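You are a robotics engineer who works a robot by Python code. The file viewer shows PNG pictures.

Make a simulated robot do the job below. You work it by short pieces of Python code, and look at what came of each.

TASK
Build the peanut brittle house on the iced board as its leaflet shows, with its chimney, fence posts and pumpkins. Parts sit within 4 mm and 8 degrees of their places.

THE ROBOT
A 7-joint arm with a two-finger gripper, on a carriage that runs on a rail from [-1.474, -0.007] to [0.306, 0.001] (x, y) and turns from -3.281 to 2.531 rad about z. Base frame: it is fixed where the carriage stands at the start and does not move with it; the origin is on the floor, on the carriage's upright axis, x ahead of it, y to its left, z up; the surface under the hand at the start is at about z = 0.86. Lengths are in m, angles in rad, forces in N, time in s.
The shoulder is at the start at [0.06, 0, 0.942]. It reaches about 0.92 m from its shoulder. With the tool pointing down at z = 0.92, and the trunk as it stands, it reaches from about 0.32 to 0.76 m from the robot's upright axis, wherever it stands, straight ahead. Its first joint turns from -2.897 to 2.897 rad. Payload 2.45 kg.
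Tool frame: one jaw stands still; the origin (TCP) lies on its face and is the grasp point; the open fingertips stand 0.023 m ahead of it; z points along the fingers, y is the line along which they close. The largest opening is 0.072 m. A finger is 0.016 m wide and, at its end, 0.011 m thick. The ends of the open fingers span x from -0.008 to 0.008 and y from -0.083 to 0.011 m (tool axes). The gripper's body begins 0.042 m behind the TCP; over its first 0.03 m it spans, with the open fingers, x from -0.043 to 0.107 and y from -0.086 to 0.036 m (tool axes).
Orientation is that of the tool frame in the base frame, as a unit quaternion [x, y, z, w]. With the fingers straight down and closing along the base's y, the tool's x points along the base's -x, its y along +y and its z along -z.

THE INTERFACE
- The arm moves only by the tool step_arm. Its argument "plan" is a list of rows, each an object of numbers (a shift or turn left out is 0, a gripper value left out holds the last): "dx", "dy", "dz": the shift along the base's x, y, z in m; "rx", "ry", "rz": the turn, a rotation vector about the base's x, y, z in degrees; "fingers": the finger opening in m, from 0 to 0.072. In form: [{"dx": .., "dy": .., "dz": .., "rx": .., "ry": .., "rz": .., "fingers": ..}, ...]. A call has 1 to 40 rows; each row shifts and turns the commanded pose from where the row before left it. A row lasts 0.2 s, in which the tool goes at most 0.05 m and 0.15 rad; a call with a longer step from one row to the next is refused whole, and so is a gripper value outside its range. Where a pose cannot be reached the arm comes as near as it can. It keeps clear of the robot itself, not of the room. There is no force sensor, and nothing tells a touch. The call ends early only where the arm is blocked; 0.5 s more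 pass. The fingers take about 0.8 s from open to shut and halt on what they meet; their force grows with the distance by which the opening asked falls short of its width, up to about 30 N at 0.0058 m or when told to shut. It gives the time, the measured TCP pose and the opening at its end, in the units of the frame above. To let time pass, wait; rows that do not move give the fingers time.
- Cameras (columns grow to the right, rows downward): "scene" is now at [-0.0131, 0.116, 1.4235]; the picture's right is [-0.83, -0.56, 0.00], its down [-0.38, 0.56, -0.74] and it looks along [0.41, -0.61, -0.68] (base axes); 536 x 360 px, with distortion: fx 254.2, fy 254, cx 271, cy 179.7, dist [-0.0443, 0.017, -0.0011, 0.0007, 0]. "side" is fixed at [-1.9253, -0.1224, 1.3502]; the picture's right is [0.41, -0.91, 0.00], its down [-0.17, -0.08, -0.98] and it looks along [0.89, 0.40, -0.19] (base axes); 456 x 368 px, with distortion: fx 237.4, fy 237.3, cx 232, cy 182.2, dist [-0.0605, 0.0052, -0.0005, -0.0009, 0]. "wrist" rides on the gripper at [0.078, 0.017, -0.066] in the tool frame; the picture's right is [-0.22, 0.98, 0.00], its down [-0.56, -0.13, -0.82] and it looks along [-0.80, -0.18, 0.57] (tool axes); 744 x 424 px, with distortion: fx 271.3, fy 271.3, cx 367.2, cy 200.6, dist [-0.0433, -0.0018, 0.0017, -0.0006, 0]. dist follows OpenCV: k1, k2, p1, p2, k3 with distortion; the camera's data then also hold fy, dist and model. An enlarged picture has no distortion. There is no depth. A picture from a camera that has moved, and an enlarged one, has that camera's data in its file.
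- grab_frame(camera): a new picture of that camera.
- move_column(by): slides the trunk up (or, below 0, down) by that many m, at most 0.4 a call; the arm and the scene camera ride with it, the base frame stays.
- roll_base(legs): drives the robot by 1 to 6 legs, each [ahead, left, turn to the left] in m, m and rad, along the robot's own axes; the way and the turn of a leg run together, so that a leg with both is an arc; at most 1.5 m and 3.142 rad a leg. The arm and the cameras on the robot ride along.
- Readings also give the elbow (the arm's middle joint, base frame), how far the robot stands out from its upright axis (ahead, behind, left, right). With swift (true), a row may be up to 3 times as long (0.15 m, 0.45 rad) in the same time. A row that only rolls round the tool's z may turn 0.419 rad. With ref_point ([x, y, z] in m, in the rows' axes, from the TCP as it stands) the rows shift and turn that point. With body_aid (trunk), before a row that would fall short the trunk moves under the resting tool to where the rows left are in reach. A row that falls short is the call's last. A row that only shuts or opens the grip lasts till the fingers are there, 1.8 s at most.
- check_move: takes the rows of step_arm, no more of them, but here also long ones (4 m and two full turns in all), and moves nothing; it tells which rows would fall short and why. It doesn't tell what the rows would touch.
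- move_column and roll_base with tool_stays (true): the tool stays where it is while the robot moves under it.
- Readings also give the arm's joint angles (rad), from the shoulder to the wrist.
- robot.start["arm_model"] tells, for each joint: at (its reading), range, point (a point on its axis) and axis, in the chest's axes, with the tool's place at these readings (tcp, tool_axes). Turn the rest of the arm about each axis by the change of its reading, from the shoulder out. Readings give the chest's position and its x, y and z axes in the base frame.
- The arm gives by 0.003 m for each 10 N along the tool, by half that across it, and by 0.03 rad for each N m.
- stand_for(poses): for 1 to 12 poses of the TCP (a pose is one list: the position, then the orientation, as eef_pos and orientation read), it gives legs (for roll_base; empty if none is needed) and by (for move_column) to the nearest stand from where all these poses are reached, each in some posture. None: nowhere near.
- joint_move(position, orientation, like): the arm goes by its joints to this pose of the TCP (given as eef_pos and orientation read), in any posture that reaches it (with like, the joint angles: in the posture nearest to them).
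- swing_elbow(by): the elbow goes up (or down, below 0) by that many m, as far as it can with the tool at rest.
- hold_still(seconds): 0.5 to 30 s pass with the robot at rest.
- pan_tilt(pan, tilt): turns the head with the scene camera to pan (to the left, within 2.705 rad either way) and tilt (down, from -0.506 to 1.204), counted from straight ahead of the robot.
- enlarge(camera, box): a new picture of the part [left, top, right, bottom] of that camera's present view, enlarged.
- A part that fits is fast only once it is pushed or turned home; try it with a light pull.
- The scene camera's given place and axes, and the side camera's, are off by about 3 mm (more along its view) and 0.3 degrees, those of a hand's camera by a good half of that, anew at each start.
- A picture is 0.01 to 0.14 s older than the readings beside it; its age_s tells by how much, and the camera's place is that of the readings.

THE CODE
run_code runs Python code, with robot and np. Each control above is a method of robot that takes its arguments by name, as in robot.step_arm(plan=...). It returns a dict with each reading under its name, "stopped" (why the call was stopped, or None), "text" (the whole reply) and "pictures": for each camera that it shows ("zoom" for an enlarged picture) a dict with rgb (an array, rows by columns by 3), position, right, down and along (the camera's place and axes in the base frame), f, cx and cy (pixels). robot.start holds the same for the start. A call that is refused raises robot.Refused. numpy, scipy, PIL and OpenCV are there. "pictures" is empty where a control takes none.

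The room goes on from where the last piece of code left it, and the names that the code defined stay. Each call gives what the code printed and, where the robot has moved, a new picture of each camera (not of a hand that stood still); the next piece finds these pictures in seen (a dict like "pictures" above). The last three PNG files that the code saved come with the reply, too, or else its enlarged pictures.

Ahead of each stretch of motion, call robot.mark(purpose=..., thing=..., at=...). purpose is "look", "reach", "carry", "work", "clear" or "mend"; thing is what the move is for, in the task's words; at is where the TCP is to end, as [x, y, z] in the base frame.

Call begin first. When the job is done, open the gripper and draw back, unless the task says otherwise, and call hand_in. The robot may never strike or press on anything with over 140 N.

Request:
begin()

```text
The code runs in /workdir/runs/start0.
t: 0.0
eef_pos: [0.204, -0.4293, 1.2161]
orientation: [0.0, 1.0, 0.0, -0.001]
finger_gap: 0.072
joint angles: [0.96, 0.253, -0.398, 1.23, -0.599, 2.063, -2.033]
elbow: [0.1278, -0.1208, 1.3269]
trunk travel left (down, up): [-0.425, 0.165]
robot x, y, heading: [0.0009, 0.0022, -0.002]
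stands out: [0.516, 1.685, 0.219, 0.515]
chest position: [-0.0005, -0.0007, 0.9404]
chest axes: [[1.0, 0.0, 0.0], [0.0, 1.0, 0.0], [0.0, 0.0, 1.0]]
head pan, tilt: [-0.972, 0.745]
at 0 s; pictures: scene, wrist, side
```

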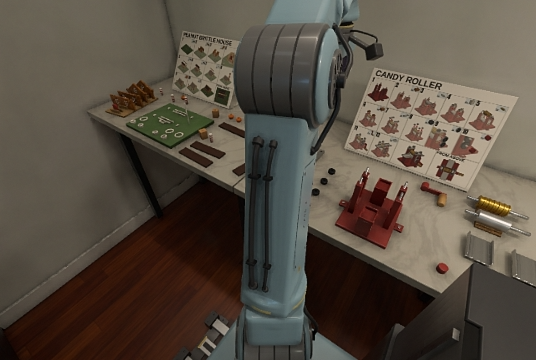

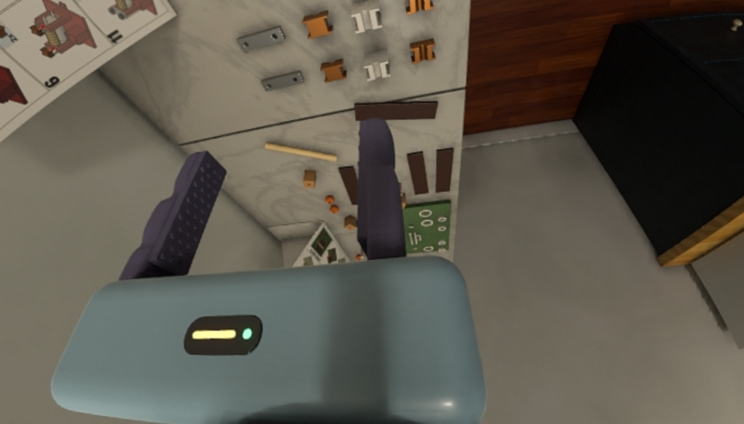

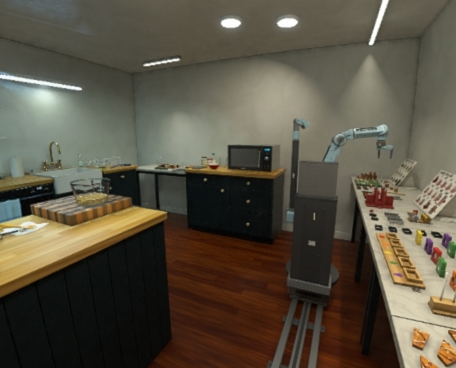

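```python
from PIL import Image
import cv2, json
print({k:v for k,v in robot.start.items() if k not in ('pictures','text')})
print(robot.start['text'])
def save(p,name):
    Image.fromarray(p['rgb']).save(name)
r=robot.enlarge(camera='scene',box=[165,25,245,110]); save(r['pictures']['zoom'],'a.png'); print(r['text'])
r=robot.enlarge(camera='scene',box=[90,70,250,185]); save(r['pictures']['zoom'],'b.png')
print({k:v for k,v in r['pictures']['zoom'].items() if k!='rgb'}, r['pictures']['zoom']['rgb'].shape)
```

```text
{'stopped': None, 't': 0.0, 'eef_pos': [0.204, -0.4293, 1.2161], 'orientation': [0.0, 1.0, 0.0, -0.001], 'finger_gap': 0.072, 'joint angles': [0.96, 0.253, -0.398, 1.23, -0.599, 2.063, -2.033], 'elbow': [0.1278, -0.1208, 1.3269], 'trunk travel left (down, up)': [-0.425, 0.165], 'robot x, y, heading': [0.0009, 0.0022, -0.002], 'stands out': [0.516, 1.685, 0.219, 0.515], 'chest position': [-0.0005, -0.0007, 0.9404], 'chest axes': [[1.0, 0.0, 0.0], [0.0, 1.0, 0.0], [0.0, 0.0, 1.0]], 'head pan, tilt': [-0.972, 0.745], 'arm_model': {'at': [0.95993, 0.25377, -0.39846, 1.23011, -0.59847, 2.06315, -2.03296], 'range': [[-2.86234, 2.86234], [-1.46608, 2.05949], [-2.56563, 2.56563], [0.03491, 2.56563], [-2.86234, 2.86234], [-2.86234, 2.86234], [-3.00197, 3.00197]], 'point': [[0.06, 0.0, -0.1684], [0.06, 0.0, 0.0], [0.0775, -0.025, 0.1179], [0.1259, -0.12, 0.384], [0.1525, -0.2155, 0.4328], [0.2034, -0.4287, 0.456], [0.2034, -0.4288, 0.386]], 'axis': [[0.0, 0.0, -1.0], [0.8192, 0.5736, 0.0], [0.144, -0.2056, 0.968], [0.9704, 0.221, -0.0974], [0.2308, -0.9673, 0.1053], [0.7751, -0.3865, -0.4998], [0.0, -0.001, -1.0]], 'slides': [False, False, False, False, False, False, False], 'tcp': [0.2034, -0.4289, 0.2744], 'tool_axes': [[-1.0, -0.0001, 0.0], [-0.0001, 1.0, -0.001],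 [0.0, -0.001, -1.0]]}}
t: 0.0
eef_pos: [0.204, -0.4293, 1.2161]
orientation: [0.0, 1.0, 0.0, -0.001]
finger_gap: 0.072
joint angles: [0.96, 0.253, -0.398, 1.23, -0.599, 2.063, -2.033]
elbow: [0.1278, -0.1208, 1.3269]
trunk travel left (down, up): [-0.425, 0.165]
robot x, y, heading: [0.0009, 0.0022, -0.002]
stands out: [0.516, 1.685, 0.219, 0.515]
chest position: [-0.0005, -0.0007, 0.9404]
chest axes: [[1.0, 0.0, 0.0], [0.0, 1.0, 0.0], [0.0, 0.0, 1.0]]
head pan, tilt: [-0.972, 0.745]
4.07 times; it has an f, cx and cy of its own
{'position': array([-0.0131,  0.116 ,  1.4235]), 'right': array([-0.8256, -0.5642,  0.    ]), 'down': array([-0.3823,  0.5594, -0.7355]), 'along': array([ 0.415 , -0.6072, -0.6775]), 'f': 771.7, 'cx': 581.3, 'cy': 340.4, 'age_s': 0.094} (357, 536, 3)
at 0 s; pictures: a.png, b.png
```

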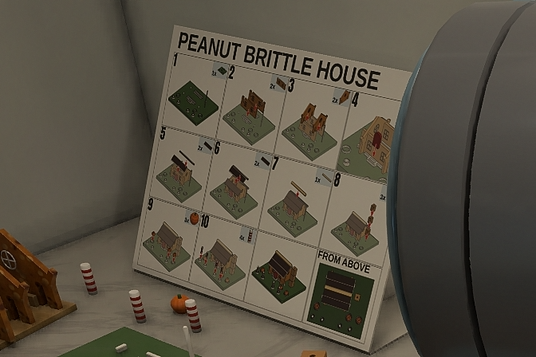

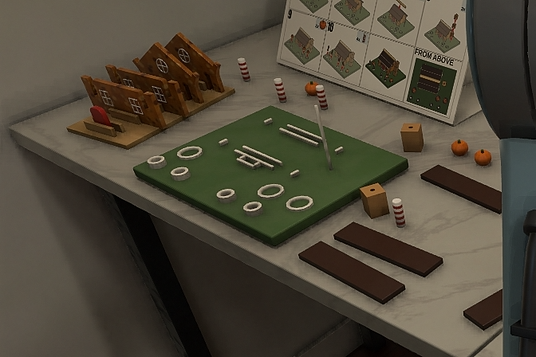

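```python
from scipy.spatial.transform import Rotation as Rot
np.set_printoptions(precision=4,suppress=True,linewidth=150)
def undist(p,uv):
    uv=np.atleast_2d(np.array(uv,float))
    if 'dist' in p and p['dist'] is not None:
        K=np.array([[p['f'],0,p['cx']],[0,p.get('fy',p['f']),p['cy']],[0,0,1]])
        return cv2.undistortPoints(uv.reshape(-1,1,2),K,np.array(p['dist'],float)).reshape(-1,2)
    return np.c_[(uv[:,0]-p['cx'])/p['f'],(uv[:,1]-p['cy'])/p.get('fy',p['f'])]
def ray(p,uv):
    n=undist(p,uv)
    d=n[:,:1]*np.array(p['right'])+n[:,1:]*np.array(p['down'])+np.array(p['along'])
    return d/np.linalg.norm(d,axis=1,keepdims=True)
def onz(p,uv,z):
    d=ray(p,uv); o=np.array(p['position'])
    return o+d*((z-o[2])/d[:,2])[:,None]
def proj(p,P):
    P=np.atleast_2d(np.array(P,float))-np.array(p['position'])
    x=P@np.array(p['right']); y=P@np.array(p['down']); z=P@np.array(p['along'])
    x=x/z;y=y/z
    if 'dist' in p and p['dist'] is not None:
        k1,k2,p1,p2,k3=p['dist']; r2=x*x+y*y; c=1+k1*r2+k2*r2**2+k3*r2**3
        x,y=x*c+2*p1*x*y+p2*(r2+2*x*x), y*c+p1*(r2+2*y*y)+2*p2*x*y
    return np.c_[x*p['f']+p['cx'],y*p.get('fy',p['f'])+p['cy']]
z=r['pictures']['zoom']
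print(onz(z,[(133,169),(277,241),(408,160),(270,107)],0.875))
print(onz(z,[(67,128),(127,146),(235,92),(10,128),(480,320),(300,256),(405,290),(455,124),(277,64)],0.86))
s=robot.start['pictures']['scene']; print({k:v for k,v in s.items() if k!='rgb'})
print(onz(s,[(88,110),(240,195),(440,297)],0.86))
r=robot.enlarge(camera='scene',box=[170,30,240,110]);
for i,b in enumerate([[174,38,210,74],[203,40,239,76],[172,68,208,104]]):
    r=robot.enlarge(camera='scene',box=b); save(r['pictures']['zoom'],f'l{i}.png'); print(r['text'])
```

```text
[[ 1.0319 -0.3147  0.875 ]
 [ 0.7303 -0.3139  0.875 ]
 [ 0.7353 -0.5472  0.875 ]
 [ 1.0279 -0.5455  0.875 ]]
[[ 1.2566 -0.3409  0.86  ]
 [ 1.1287 -0.3602  0.86  ]
 [ 1.1485 -0.5668  0.86  ]
 [ 1.3289 -0.2914  0.86  ]
 [ 0.4437 -0.3532  0.86  ]
 [ 0.7021 -0.3207  0.86  ]
 [ 0.5496 -0.3449  0.86  ]
 [ 0.7729 -0.6872  0.86  ]
 [ 1.1811 -0.6802  0.86  ]]
{'position': array([-0.0131,  0.116 ,  1.4235]), 'right': array([-0.8256, -0.5642,  0.    ]), 'down': array([-0.3823,  0.5594, -0.7355]), 'along': array([ 0.415 , -0.6072, -0.6775]), 'f': 254.2, 'cx': 271.0, 'cy': 179.7, 'fy': 254.0, 'dist': array([-0.0443,  0.017 , -0.0011,  0.0007,  0.    ]), 'model': 'radial', 'age_s': 0.094}
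[[ 1.3361 -0.3001  0.86  ]
 [ 0.3715 -0.2779  0.86  ]
 [-0.1928 -0.2829  0.86  ]]
9.56 times; it has an f, cx and cy of its own
9.61 times; it has an f, cx and cy of its own
9.65 times; it has an f, cx and cy of its own
at 0 s; pictures: l0.png, l1.png, l2.png
```

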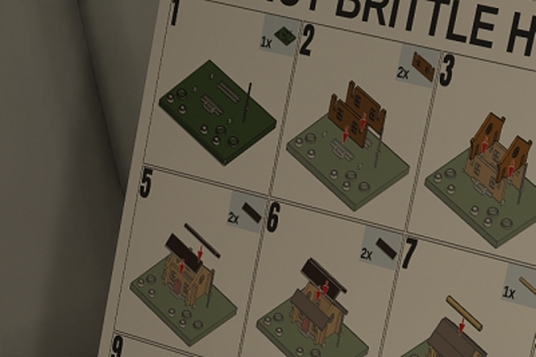

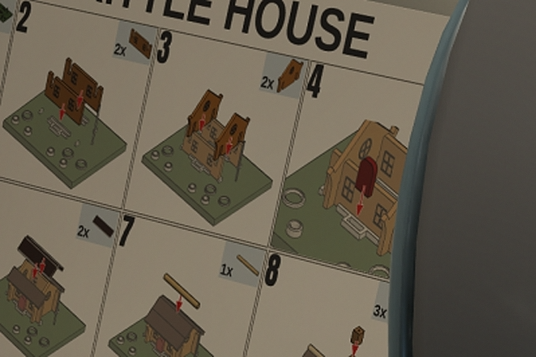

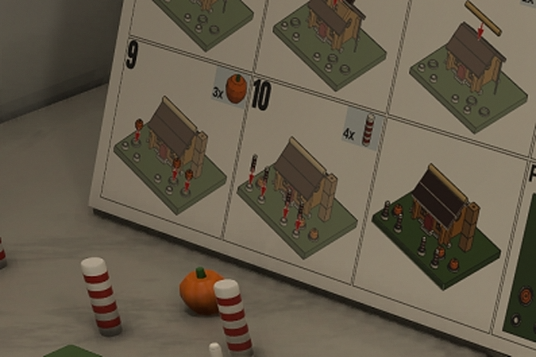

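```python
w=robot.start['pictures']['wrist']; print({k:v for k,v in w.items() if k!='rgb'})
def tri(obs):
    A=np.zeros((3,3));b=np.zeros(3)
    for p,uv in obs:
        d=ray(p,uv)[0]; o=np.array(p['position']); M=np.eye(3)-np.outer(d,d); A+=M;b+=M@o
    X=np.linalg.solve(A,b)
    return X,[float(np.linalg.norm(np.cross(X-np.array(p['position']),ray(p,uv)[0]))) for p,uv in obs]
r=robot.enlarge(camera='wrist',box=[250,90,480,275]); wz=r['pictures']['zoom']; save(wz,'a.png')
r=robot.enlarge(camera='side',box=[340,140,440,220]); sz=r['pictures']['zoom']; save(sz,'b.png')
print(onz(w,[(450,201),(436,102),(452,149),(465,88)],0.86))
```

```text
{'position': array([ 0.1241, -0.4127,  1.2826]), 'right': array([ 0.2174,  0.9761, -0.0012]), 'down': array([ 0.5596, -0.1236,  0.8195]), 'along': array([ 0.7998, -0.1788, -0.5732]), 'f': 271.3, 'cx': 367.2, 'cy': 200.6, 'fy': 271.3, 'dist': array([-0.0433, -0.0018,  0.0017, -0.0006,  0.    ]), 'model': 'radial', 'age_s': 0.099}
[[ 0.7643 -0.3239  0.86  ]
 [ 0.438  -0.3562  0.86  ]
 [ 0.5642 -0.3247  0.86  ]
 [ 0.4197 -0.3065  0.86  ]]
at 0 s; pictures: a.png, b.png
```

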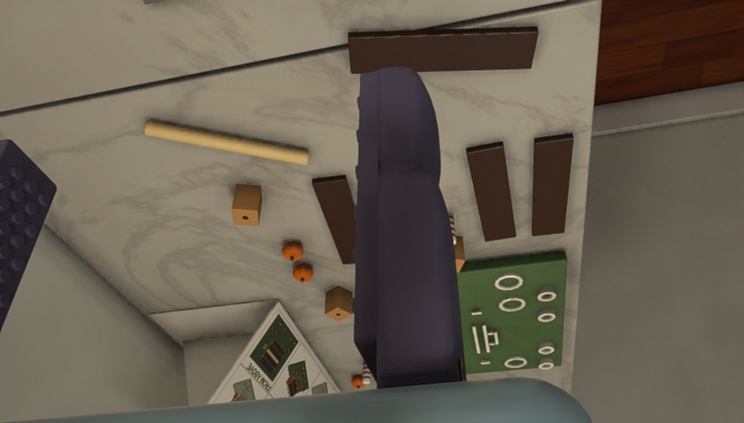

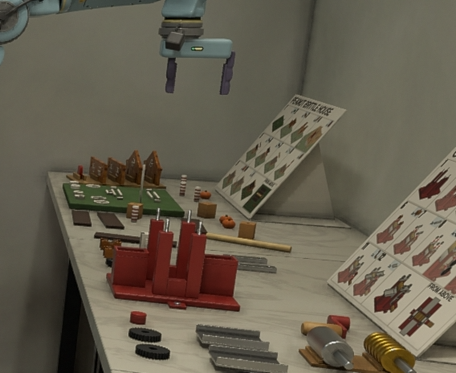

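```python
print(tri([(z,(277,239)),(wz,(566,254))]))
print(tri([(z,(405,287)),(wz,(535,139))]))
print(tri([(z,(381,297)),(wz,(573,137))]))
print(tri([(z,(483,157)),(wz,(292,250))]))
print(tri([(z,(156,160)),(wz,(547,364))]))
down=[0,1,0,0]
for P in ([0.88,-0.43,0.92],[1.0,-0.43,0.92],[1.19,-0.45,0.95],[1.19,-0.55,0.95]):
    try:
        r=robot.stand_for(poses=[P+down]); print(P,r['text'])
    except Exception as e: print(e)
```

```text
(array([ 0.7468, -0.3238,  0.8681]), [0.0022038567795535347, 0.002203856779553411])
(array([ 0.5633, -0.3557,  0.8536]), [0.0023732105075325205, 0.002373210507532431])
(array([ 0.5653, -0.3211,  0.8591]), [0.0006513940750562993, 0.000651394075056321])
(array([ 0.6812, -0.6412,  0.8572]), [0.0038032993675802484, 0.003803299367580404])
(array([ 1.0248, -0.3459,  0.88  ]), [0.0030562469028980457, 0.003056246902898009])
[0.88, -0.43, 0.92] legs: [[0.3033, 0.0013, 0.0]]
by: 0.1
[1.0, -0.43, 0.92] legs: None
by: None
[1.19, -0.45, 0.95] legs: None
by: None
[1.19, -0.55, 0.95] legs: None
by: None
at 0 s; pictures: scene, wrist, side
```

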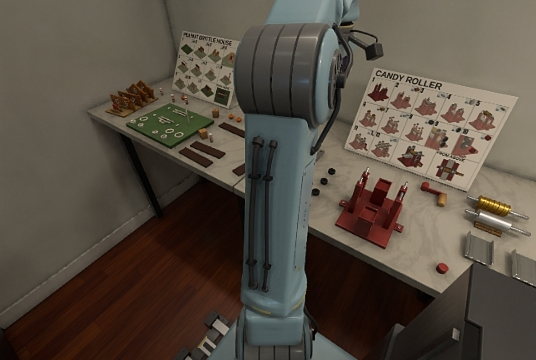

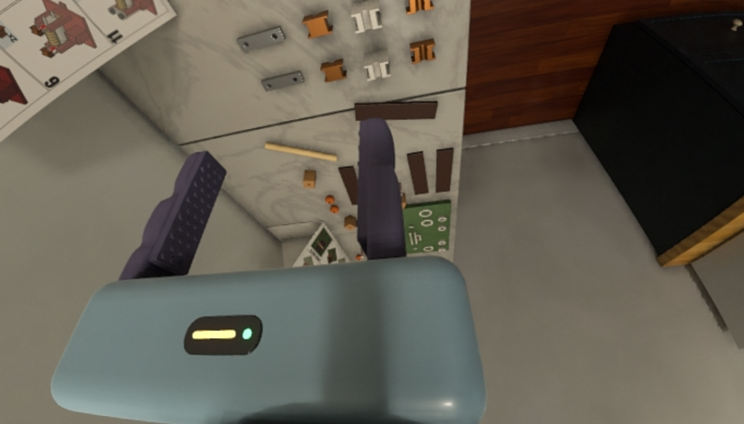

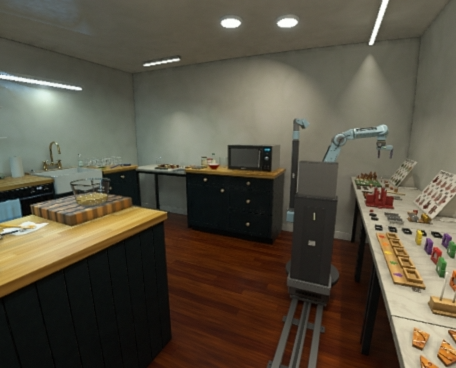

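```python
r=robot.enlarge(camera='side',box=[340,150,456,368]); save(r['pictures']['zoom'],'a.png'); print(r['text'])
r=robot.enlarge(camera='side',box=[350,160,400,200]); sz2=r['pictures']['zoom']; save(sz2,'b.png')
r=robot.enlarge(camera='side',box=[240,100,400,368]); save(r['pictures']['zoom'],'c.png')
```

```text
1.55 times; it has an f, cx and cy of its own
at 0 s; pictures: a.png, b.png, c.png
```

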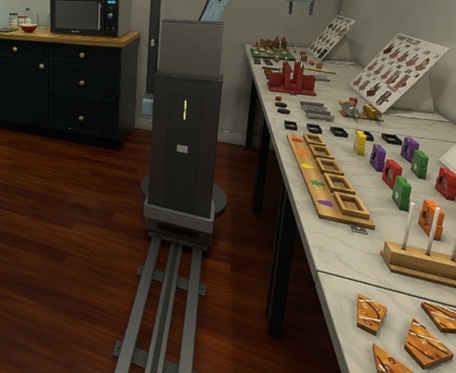

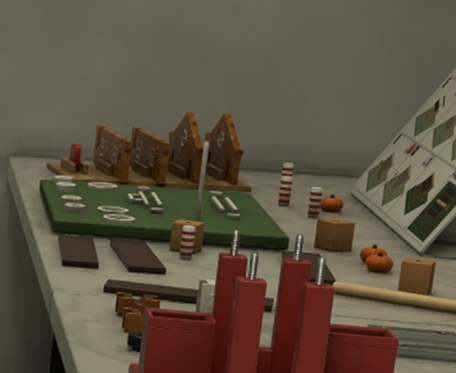

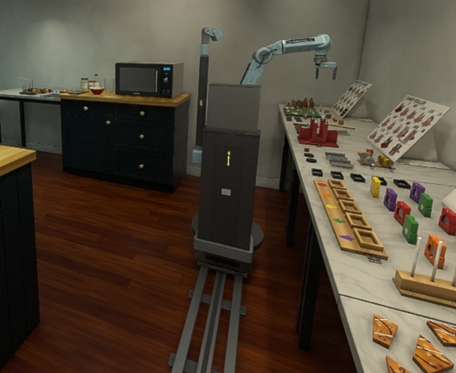

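```python
print(tri([(z,(155,46)),(sz2,(193,112))]))
print(tri([(z,(180,33)),(sz2,(227,113))]))
print(tri([(z,(97,107)),(sz2,(77,144))]))
print(tri([(z,(316,105)),(sz2,(206,142))]))
print(tri([(z,(243,59)),(sz2,(288,164))]))
def R_tool(zdir,ydir):
    zdir=np.array(zdir,float);zdir/=np.linalg.norm(zdir)
    y=np.array(ydir,float);y=y-zdir*(y@zdir);y/=np.linalg.norm(y)
    return Rot.from_matrix(np.c_[np.cross(y,zdir),y,zdir])
for P in ([0.95,-0.43,0.92],[1.0,-0.43,0.92],[1.1,-0.45,0.92],[1.15,-0.4,0.92],[1.15,-0.5,0.92]):
    for t in (0,20,45,70,90):
        a=np.radians(t); h=np.array([P[0]-0.306,P[1],0]);h/=np.linalg.norm(h)
        q=R_tool(h*np.sin(a)+np.array([0,0,-np.cos(a)]),[-h[1],h[0],0]).as_quat()
        r=robot.stand_for(poses=[P+list(q)]); print(P,t,r['text'].replace('\n',' '))
```

```text
(array([ 1.2214, -0.5047,  0.946 ]), [0.005185441572975401, 0.005185441572975156])
(array([ 1.2144, -0.5457,  0.9511]), [0.001362775380753142, 0.0013627753807533317])
(array([ 1.1933, -0.3703,  0.9006]), [0.0007305715613206587, 0.0007305715613208166])
(array([ 0.8095, -0.4735,  0.9671]), [0.0008759242206871884, 0.0008759242206873002])
(array([ 1.1773, -0.6169,  0.8926]), [0.0009164677666704991, 0.0009164677666704519])
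[0.95, -0.43, 0.92] 0 legs: None by: None
[0.95, -0.43, 0.92] 20 legs: [[0.3033, 0.0013, 0.0]] by: 0.1
[0.95, -0.43, 0.92] 45 legs: [[0.3033, 0.0013, 0.0]] by: 0.1
[0.95, -0.43, 0.92] 70 legs: [[0.3033, 0.0013, 0.0]] by: 0.0
[0.95, -0.43, 0.92] 90 legs: [[0.3033, 0.0013, 0.0]] by: 0.0
[1.0, -0.43, 0.92] 0 legs: None by: None
[1.0, -0.43, 0.92] 20 legs: None by: None
[1.0, -0.43, 0.92] 45 legs: [[0.3033, 0.0013, 0.0]] by: 0.1
[1.0, -0.43, 0.92] 70 legs: [[0.3033, 0.0013, 0.0]] by: 0.0
[1.0, -0.43, 0.92] 90 legs: [[0.3033, 0.0013, 0.0]] by: 0.0
[1.1, -0.45, 0.92] 0 legs: None by: None
[1.1, -0.45, 0.92] 20 legs: None by: None
[1.1, -0.45, 0.92] 45 legs: None by: None
[1.1, -0.45, 0.92] 70 legs: [[0.3033, 0.0013, 0.0]] by: 0.0
[1.1, -0.45, 0.92] 90 legs: [[0.3033, 0.0013, 0.0]] by: 0.0
[1.15, -0.4, 0.92] 0 legs: None by: None
[1.15, -0.4, 0.92] 20 legs: None by: None
[1.15, -0.4, 0.92] 45 legs: None by: None
[1.15, -0.4, 0.92] 70 legs: None by: None
[1.15, -0.4, 0.92] 90 legs: [[0.3033, 0.0013, 0.0], [0.0, 0.0, -0.262]] by: 0.0
[1.15, -0.5, 0.92] 0 legs: None by: None
[1.15, -0.5, 0.92] 20 legs: None by: None
[1.15, -0.5, 0.92] 45 legs: None by: None
[1.15, -0.5, 0.92] 70 legs: None by: None
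[1.15, -0.5, 0.92] 90 legs: None by: None
at 0 s; pictures: scene, wrist, side
```

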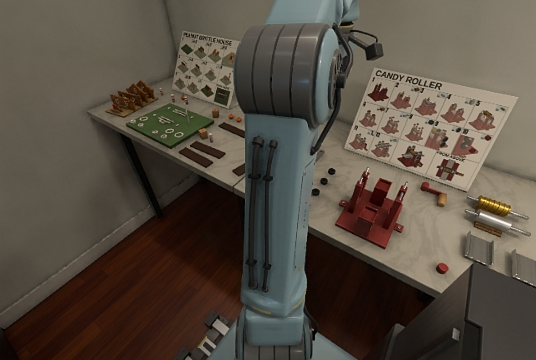

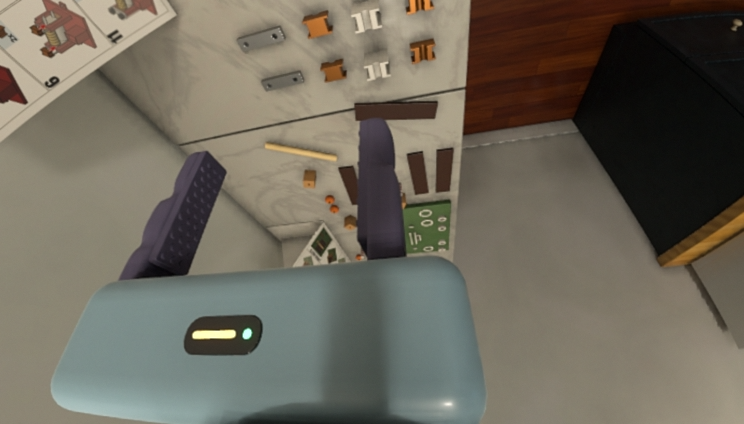

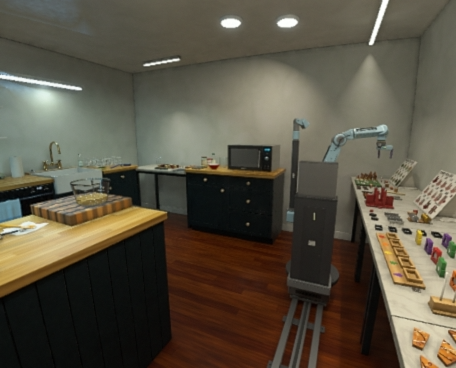

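```python
robot.mark(purpose='look',thing='the bench and the peanut brittle house kit',at=[0.204,-0.429,1.216])
r=robot.pan_tilt(pan=-2.5,tilt=0.45); print(r['text'])
```

```text
t: 2.0
eef_pos: [0.204, -0.4293, 1.2161]
orientation: [0.0, 1.0, 0.0, -0.001]
finger_gap: 0.072
joint angles: [0.96, 0.253, -0.398, 1.23, -0.599, 2.063, -2.033]
elbow: [0.1278, -0.1208, 1.3269]
trunk travel left (down, up): [-0.425, 0.165]
robot x, y, heading: [0.0009, 0.0022, -0.002]
stands out: [0.516, 1.685, 0.219, 0.515]
chest position: [-0.0005, -0.0007, 0.9404]
chest axes: [[1.0, 0.0, 0.0], [0.0, 1.0, 0.0], [0.0, 0.0, 1.0]]
head pan, tilt: [-2.499, 0.45]
at 2 s; pictures: scene, wrist, side
```

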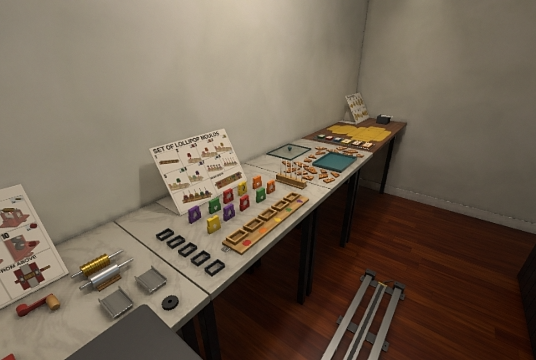

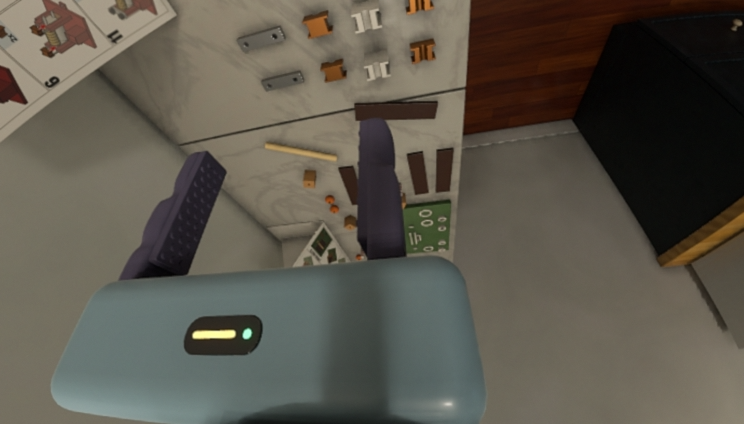

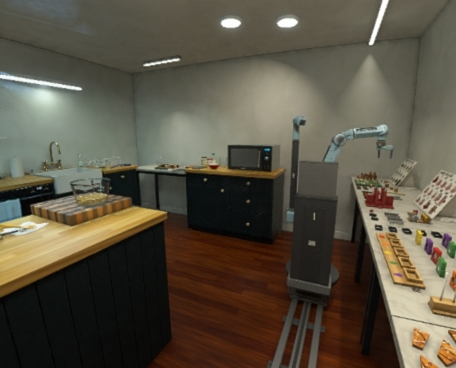

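```python
s=seen['scene']; print(s['position'])
r=robot.enlarge(camera='scene',box=[310,80,410,160]); save(r['pictures']['zoom'],'a.png')
r=robot.enlarge(camera='scene',box=[255,130,385,200]); save(r['pictures']['zoom'],'b.png')
r=robot.enlarge(camera='side',box=[130,140,280,200]); save(r['pictures']['zoom'],'c.png')
print(onz(s,[(210,296),(330,190),(372,153),(406,122)],0.86))
print(onz(s,[(368,277),(400,288)],0.03))
```

```text
[-0.1335  0.1295  1.4494]
[[-0.419  -0.2942  0.86  ]
 [-1.1896 -0.2986  0.86  ]
 [-1.8601 -0.2986  0.86  ]
 [-3.0255 -0.3072  0.86  ]]
[[-1.6108 -0.1044  0.03  ]
 [-1.6426  0.1065  0.03  ]]
at 2 s; pictures: a.png, b.png, c.png
```

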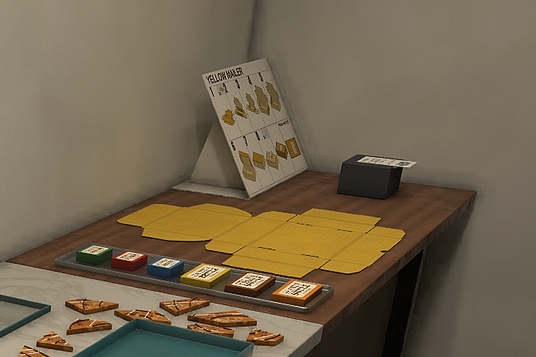

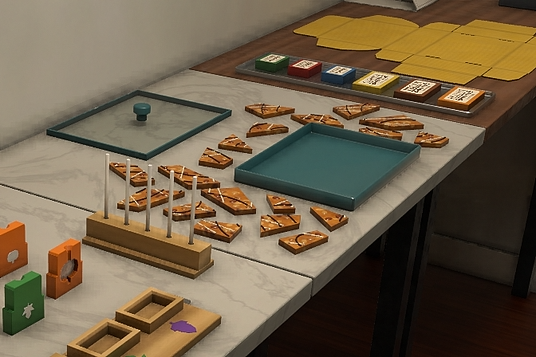

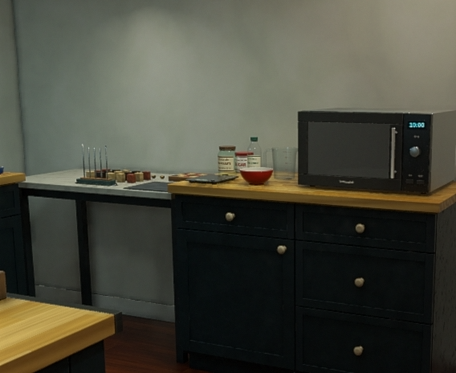

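```python
robot.mark(purpose='look',thing='the peanut brittle house kit and its leaflet',at=[0.51,-0.429,1.216])
r=robot.roll_base(legs=[[0.32,0.0013,0.0]]); print(r['text'])
r=robot.roll_base(legs=[[0,0,-0.55]],tool_stays=True); print(r['text'])
r=robot.pan_tilt(pan=-0.30,tilt=0.58); print(r['text'])
```

```text
t: 4.3
eef_pos: [0.5054, -0.4259, 1.2158]
orientation: [0.0, 1.0, 0.0, -0.001]
finger_gap: 0.072
joint angles: [0.96, 0.253, -0.398, 1.23, -0.599, 2.063, -2.033]
elbow: [0.4268, -0.1165, 1.3247]
trunk travel left (down, up): [-0.425, 0.165]
robot x, y, heading: [0.304, 0.0004, -0.003]
stands out: [0.266, 1.987, 0.218, 0.515]
chest position: [0.3021, 0.0016, 0.9429]
chest axes: [[1.0, 0.0, 0.0003], [0.0, 1.0, 0.0], [-0.0003, 0.0, 1.0]]
head pan, tilt: [-2.499, 0.45]
cut short: leg 1
t: 9.2
eef_pos: [0.5133, -0.4239, 1.217]
orientation: [-0.006, 1.0, -0.001, 0.0]
finger_gap: 0.072
joint angles: [0.548, 0.166, -0.131, 1.33, -0.649, 2.016, -1.894]
elbow: [0.3996, -0.1256, 1.3337]
trunk travel left (down, up): [-0.425, 0.165]
robot x, y, heading: [0.303, -0.0016, -0.533]
stands out: [0.457, 1.766, 0.221, 1.127]
chest position: [0.3026, 0.0011, 0.9429]
chest axes: [[0.8596, -0.511, 0.0], [0.511, 0.8596, -0.0001], [0.0001, 0.0, 1.0]]
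head pan, tilt: [-2.499, 0.45]
t: 11.7
eef_pos: [0.5131, -0.4241, 1.2169]
orientation: [-0.006, 1.0, -0.001, 0.0]
finger_gap: 0.072
joint angles: [0.548, 0.168, -0.131, 1.33, -0.649, 2.016, -1.894]
elbow: [0.3996, -0.1256, 1.3337]
trunk travel left (down, up): [-0.425, 0.165]
robot x, y, heading: [0.303, -0.0016, -0.533]
stands out: [0.457, 1.766, 0.222, 1.127]
chest position: [0.3025, 0.0011, 0.9429]
chest axes: [[0.8596, -0.511, 0.0], [0.511, 0.8596, 0.0], [0.0, 0.0, 1.0]]
head pan, tilt: [-0.3, 0.579]
at 12 s; pictures: scene, wrist, side
```

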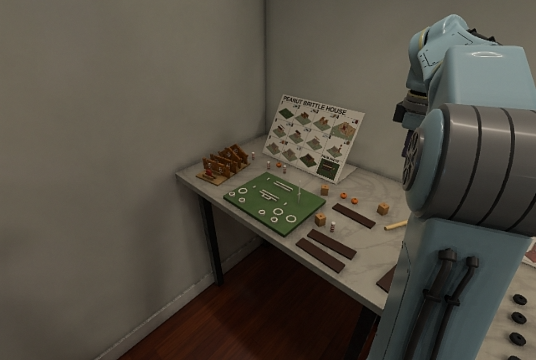

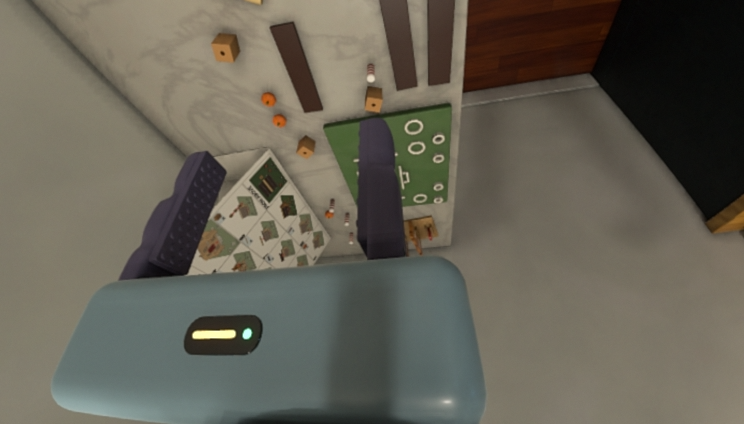

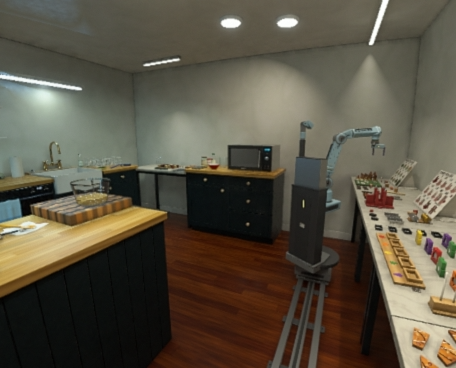

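```python
S1=seen['scene']; W1=seen['wrist']; print(S1['position'])
def zoom(cam,box,name=None,up=1):
    p=robot.enlarge(camera=cam,box=[int(v) for v in box])['pictures']['zoom']
    if name:
        im=Image.fromarray(p['rgb'])
        if up!=1: im=im.resize((int(im.width*up),int(im.height*up)),Image.BICUBIC)
        im.save(name)
    return p
zl=zoom('scene',[260,90,370,186],'a.png',2)
zr=zoom('scene',[188,135,278,195],'b.png',2)
zb=zoom('scene',[218,168,332,242],'c.png',2)
```

```text
[0.4054 0.1244 1.4378]
at 12 s; pictures: a.png, b.png, c.png
```

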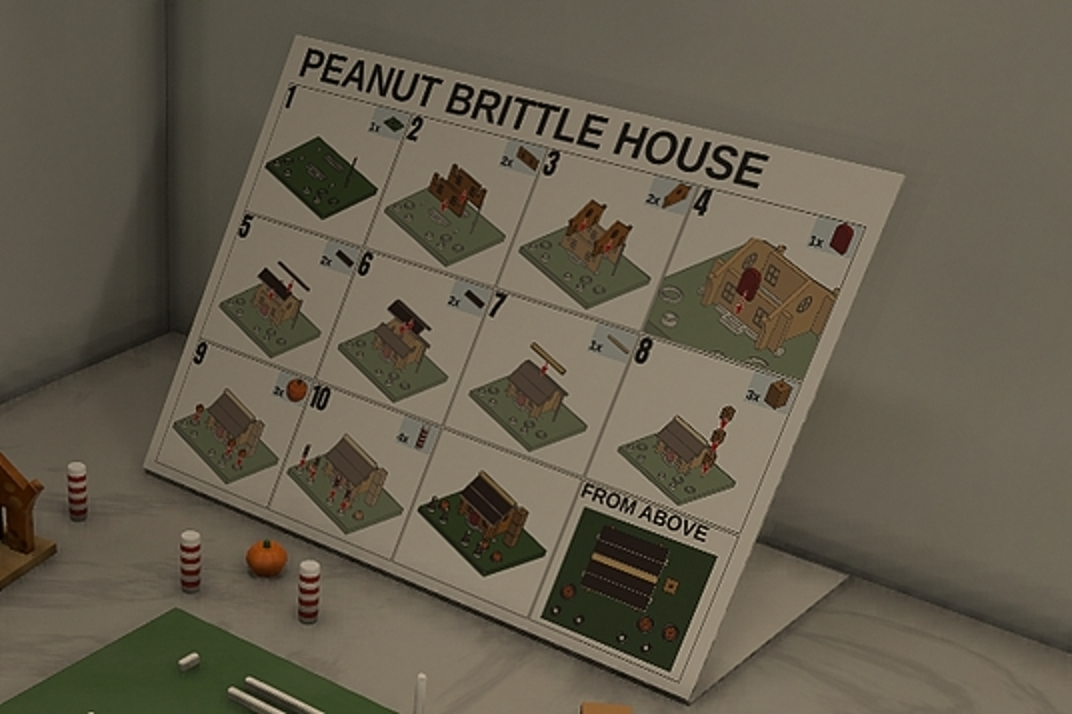

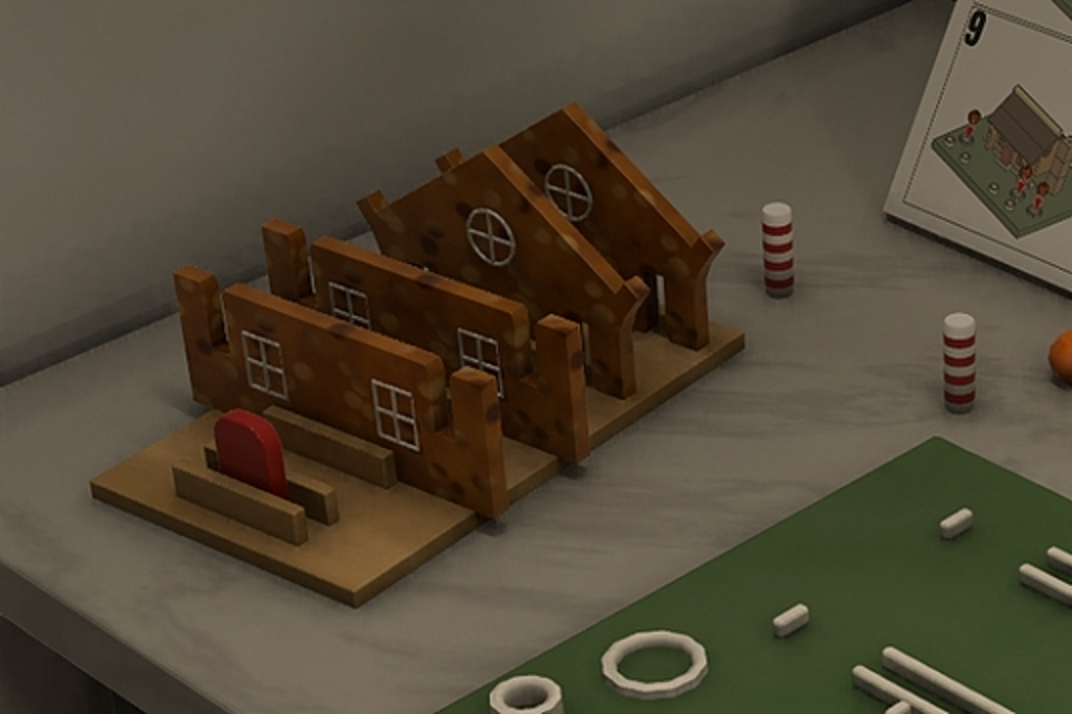

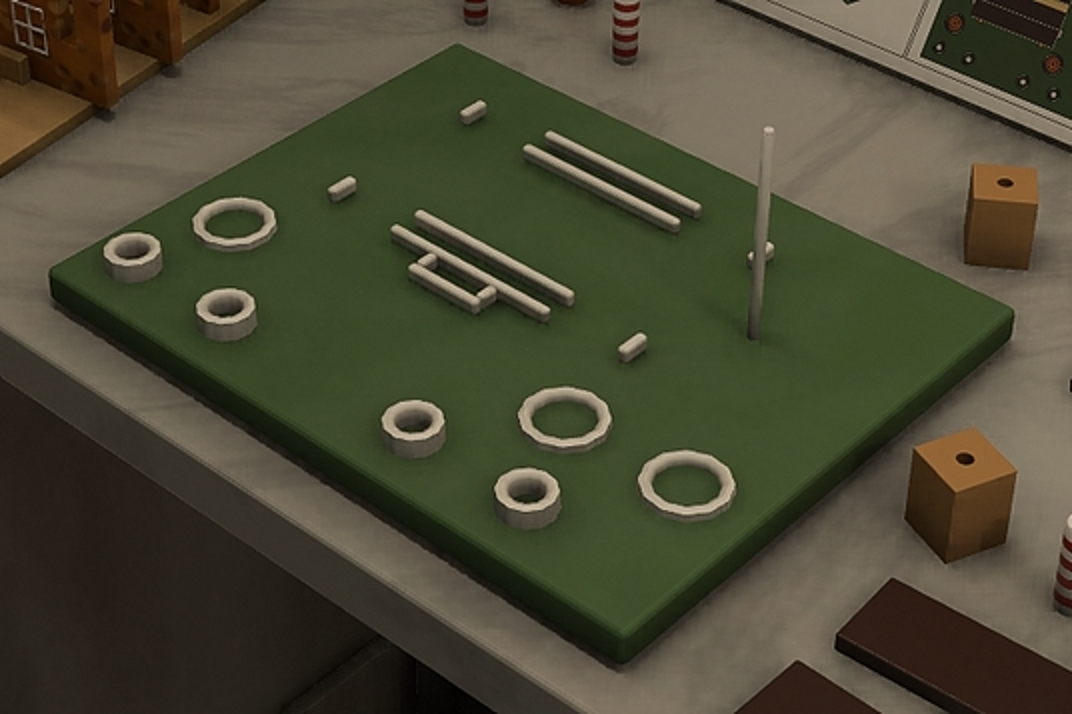

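```python
def tiles(cam,box,w=66,h=44,step=(56,36)):
    out=[]
    y=box[1]
    while True:
        x=box[0]
        while True:
            out.append(zoom(cam,[x,y,x+w,y+h]))
            if x+w>=box[2]: break
            x+=step[0]
        if y+h>=box[3]: break
        y+=step[1]
    return out
def rectify(pics,O,U,V,nu,nv):
    u,v=np.meshgrid(np.arange(nu),np.arange(nv))
    P=np.array(O)+u.reshape(-1,1)*np.array(U)+v.reshape(-1,1)*np.array(V)
    img=np.zeros((nv,nu,3),np.uint8); best=np.full((nv,nu),0.0)
    for p in pics:
        uv=proj(p,P).reshape(nv,nu,2).astype(np.float32)
        H,Wd=p['rgb'].shape[:2]
        m=np.minimum(np.minimum(uv[...,0],Wd-1-uv[...,0]),np.minimum(uv[...,1],H-1-uv[...,1]))
        im=cv2.remap(p['rgb'],uv[...,0],uv[...,1],cv2.INTER_CUBIC)
        k=m>best; img[k]=im[k]; best[k]=m[k]
    return img
LT=tiles('scene',[260,90,372,188],45,30,(36,23))
c=np.array([(296,36),(905,175),(690,699),(145,468)])/2
BL,BR=onz(zl,[c[3],c[2]],0.862)
print(BL,BR)
u=(BR-BL)/np.linalg.norm(BR-BL)
o=np.array(zl['position']); d=ray(zl,c[0])[0]; t=((BL-o)@u)/(d@u); TL=o+t*d
d=ray(zl,c[1])[0]; t=((BR-o)@u)/(d@u); TR=o+t*d
print(TL,TR)
# homography style: use plane through BL,BR,mean top
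top=(TL+TR)/2-(BL+BR)/2
img=rectify(LT,BL+top,(BR-BL)/1800,-top/1500,1800,1500)
img=np.clip(img.astype(float)*1.7,0,255).astype(np.uint8); LEAF=img
Image.fromarray(img[:600]).save('a.png');Image.fromarray(img[550:1050]).save('b.png');Image.fromarray(img[1000:]).save('c.png')
```

```text
[ 1.19   -0.6823  0.862 ] [ 0.778  -0.6824  0.862 ]
[ 1.19   -0.8302  1.117 ] [ 0.778  -0.8323  1.1172]
at 12 s; pictures: a.png, b.png, c.png
```

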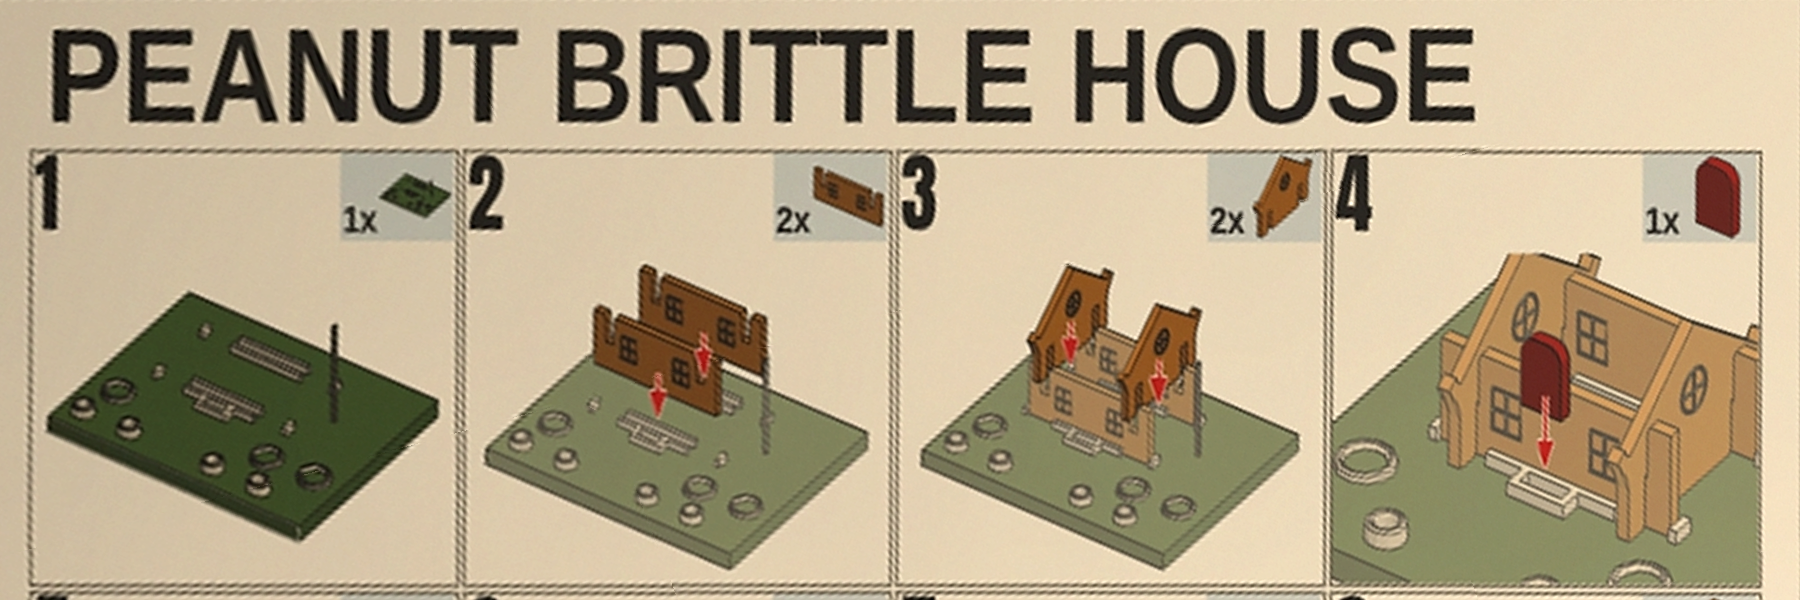

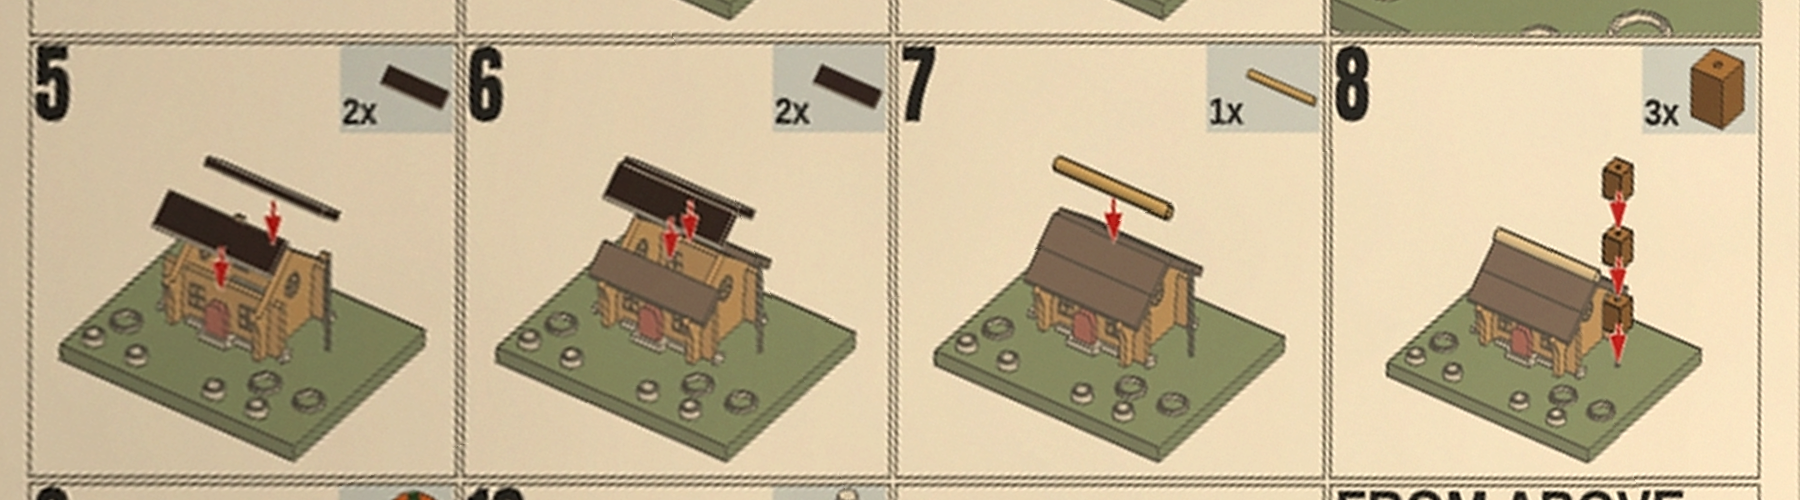

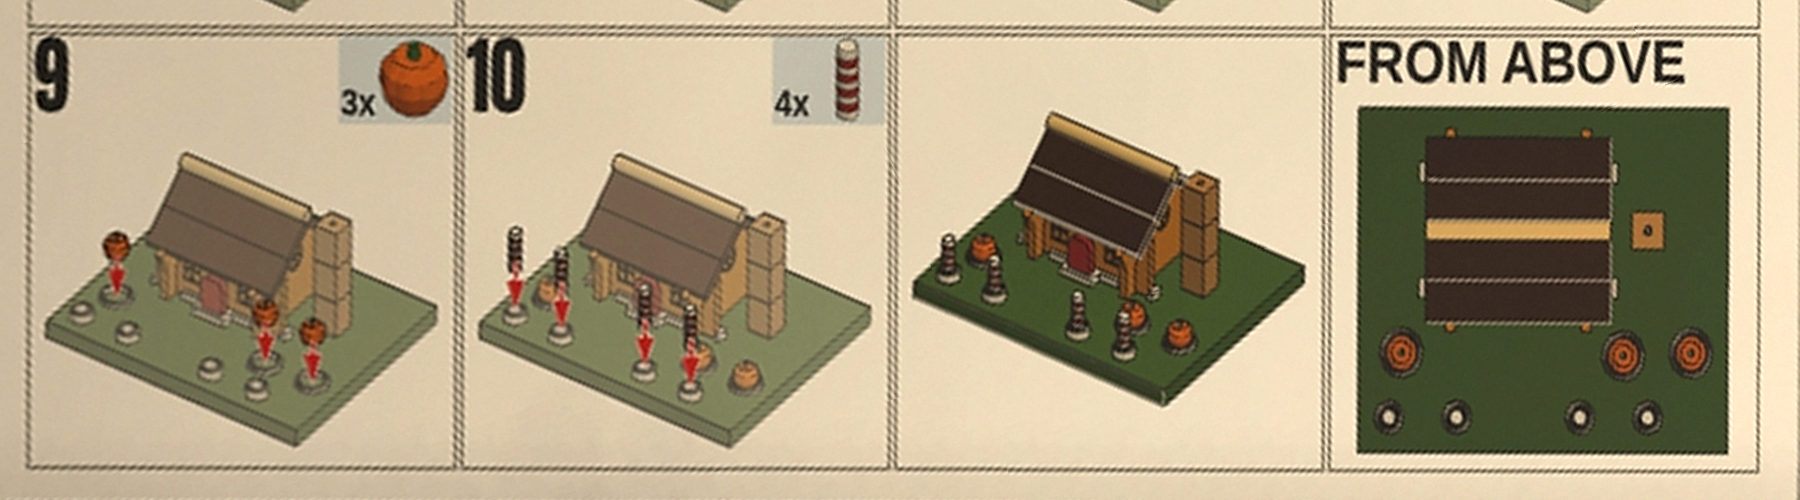

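```python
KT1=tiles('scene',[170,135,410,300],72,48,(60,40))
def topmap(pics,x0,x1,y0,y1,z,res=0.0006,grid=0.05,gain=1.6):
    # image right = -x, image down = +y  (as seen from the robot's side)
    nu=int((x1-x0)/res); nv=int((y1-y0)/res)
    img=rectify(pics,[x1,y0,z],[-res,0,0],[0,res,0],nu,nv)
    img=np.clip(img.astype(float)*gain,0,255).astype(np.uint8)
    if grid:
        for gx in np.arange(np.ceil(x0/grid)*grid,x1,grid):
            u=int(round((x1-gx)/res)); ov=img.copy(); cv2.line(ov,(u,0),(u,nv),(0,255,255),1); img=cv2.addWeighted(ov,.35,img,.65,0); cv2.putText(img,f'{gx:.2f}',(u+2,12),0,0.4,(255,255,0),1)
        for gy in np.arange(np.ceil(y0/grid)*grid,y1,grid):
            v=int(round((gy-y0)/res)); ov=img.copy(); cv2.line(ov,(0,v),(nu,v),(0,255,255),1); img=cv2.addWeighted(ov,.35,img,.65,0); cv2.putText(img,f'{gy:.2f}',(2,v-2),0,0.4,(255,255,0),1)
    return img
Image.fromarray(topmap(KT1,0.40,1.36,-0.76,-0.26,0.86)).save('a.png')
wz1=zoom('wrist',[300,170,470,270],'b.png',1.5)
wz2=zoom('wrist',[200,0,470,165],'c.png',1.5)
```

```text
at 12 s; pictures: a.png, b.png, c.png
```

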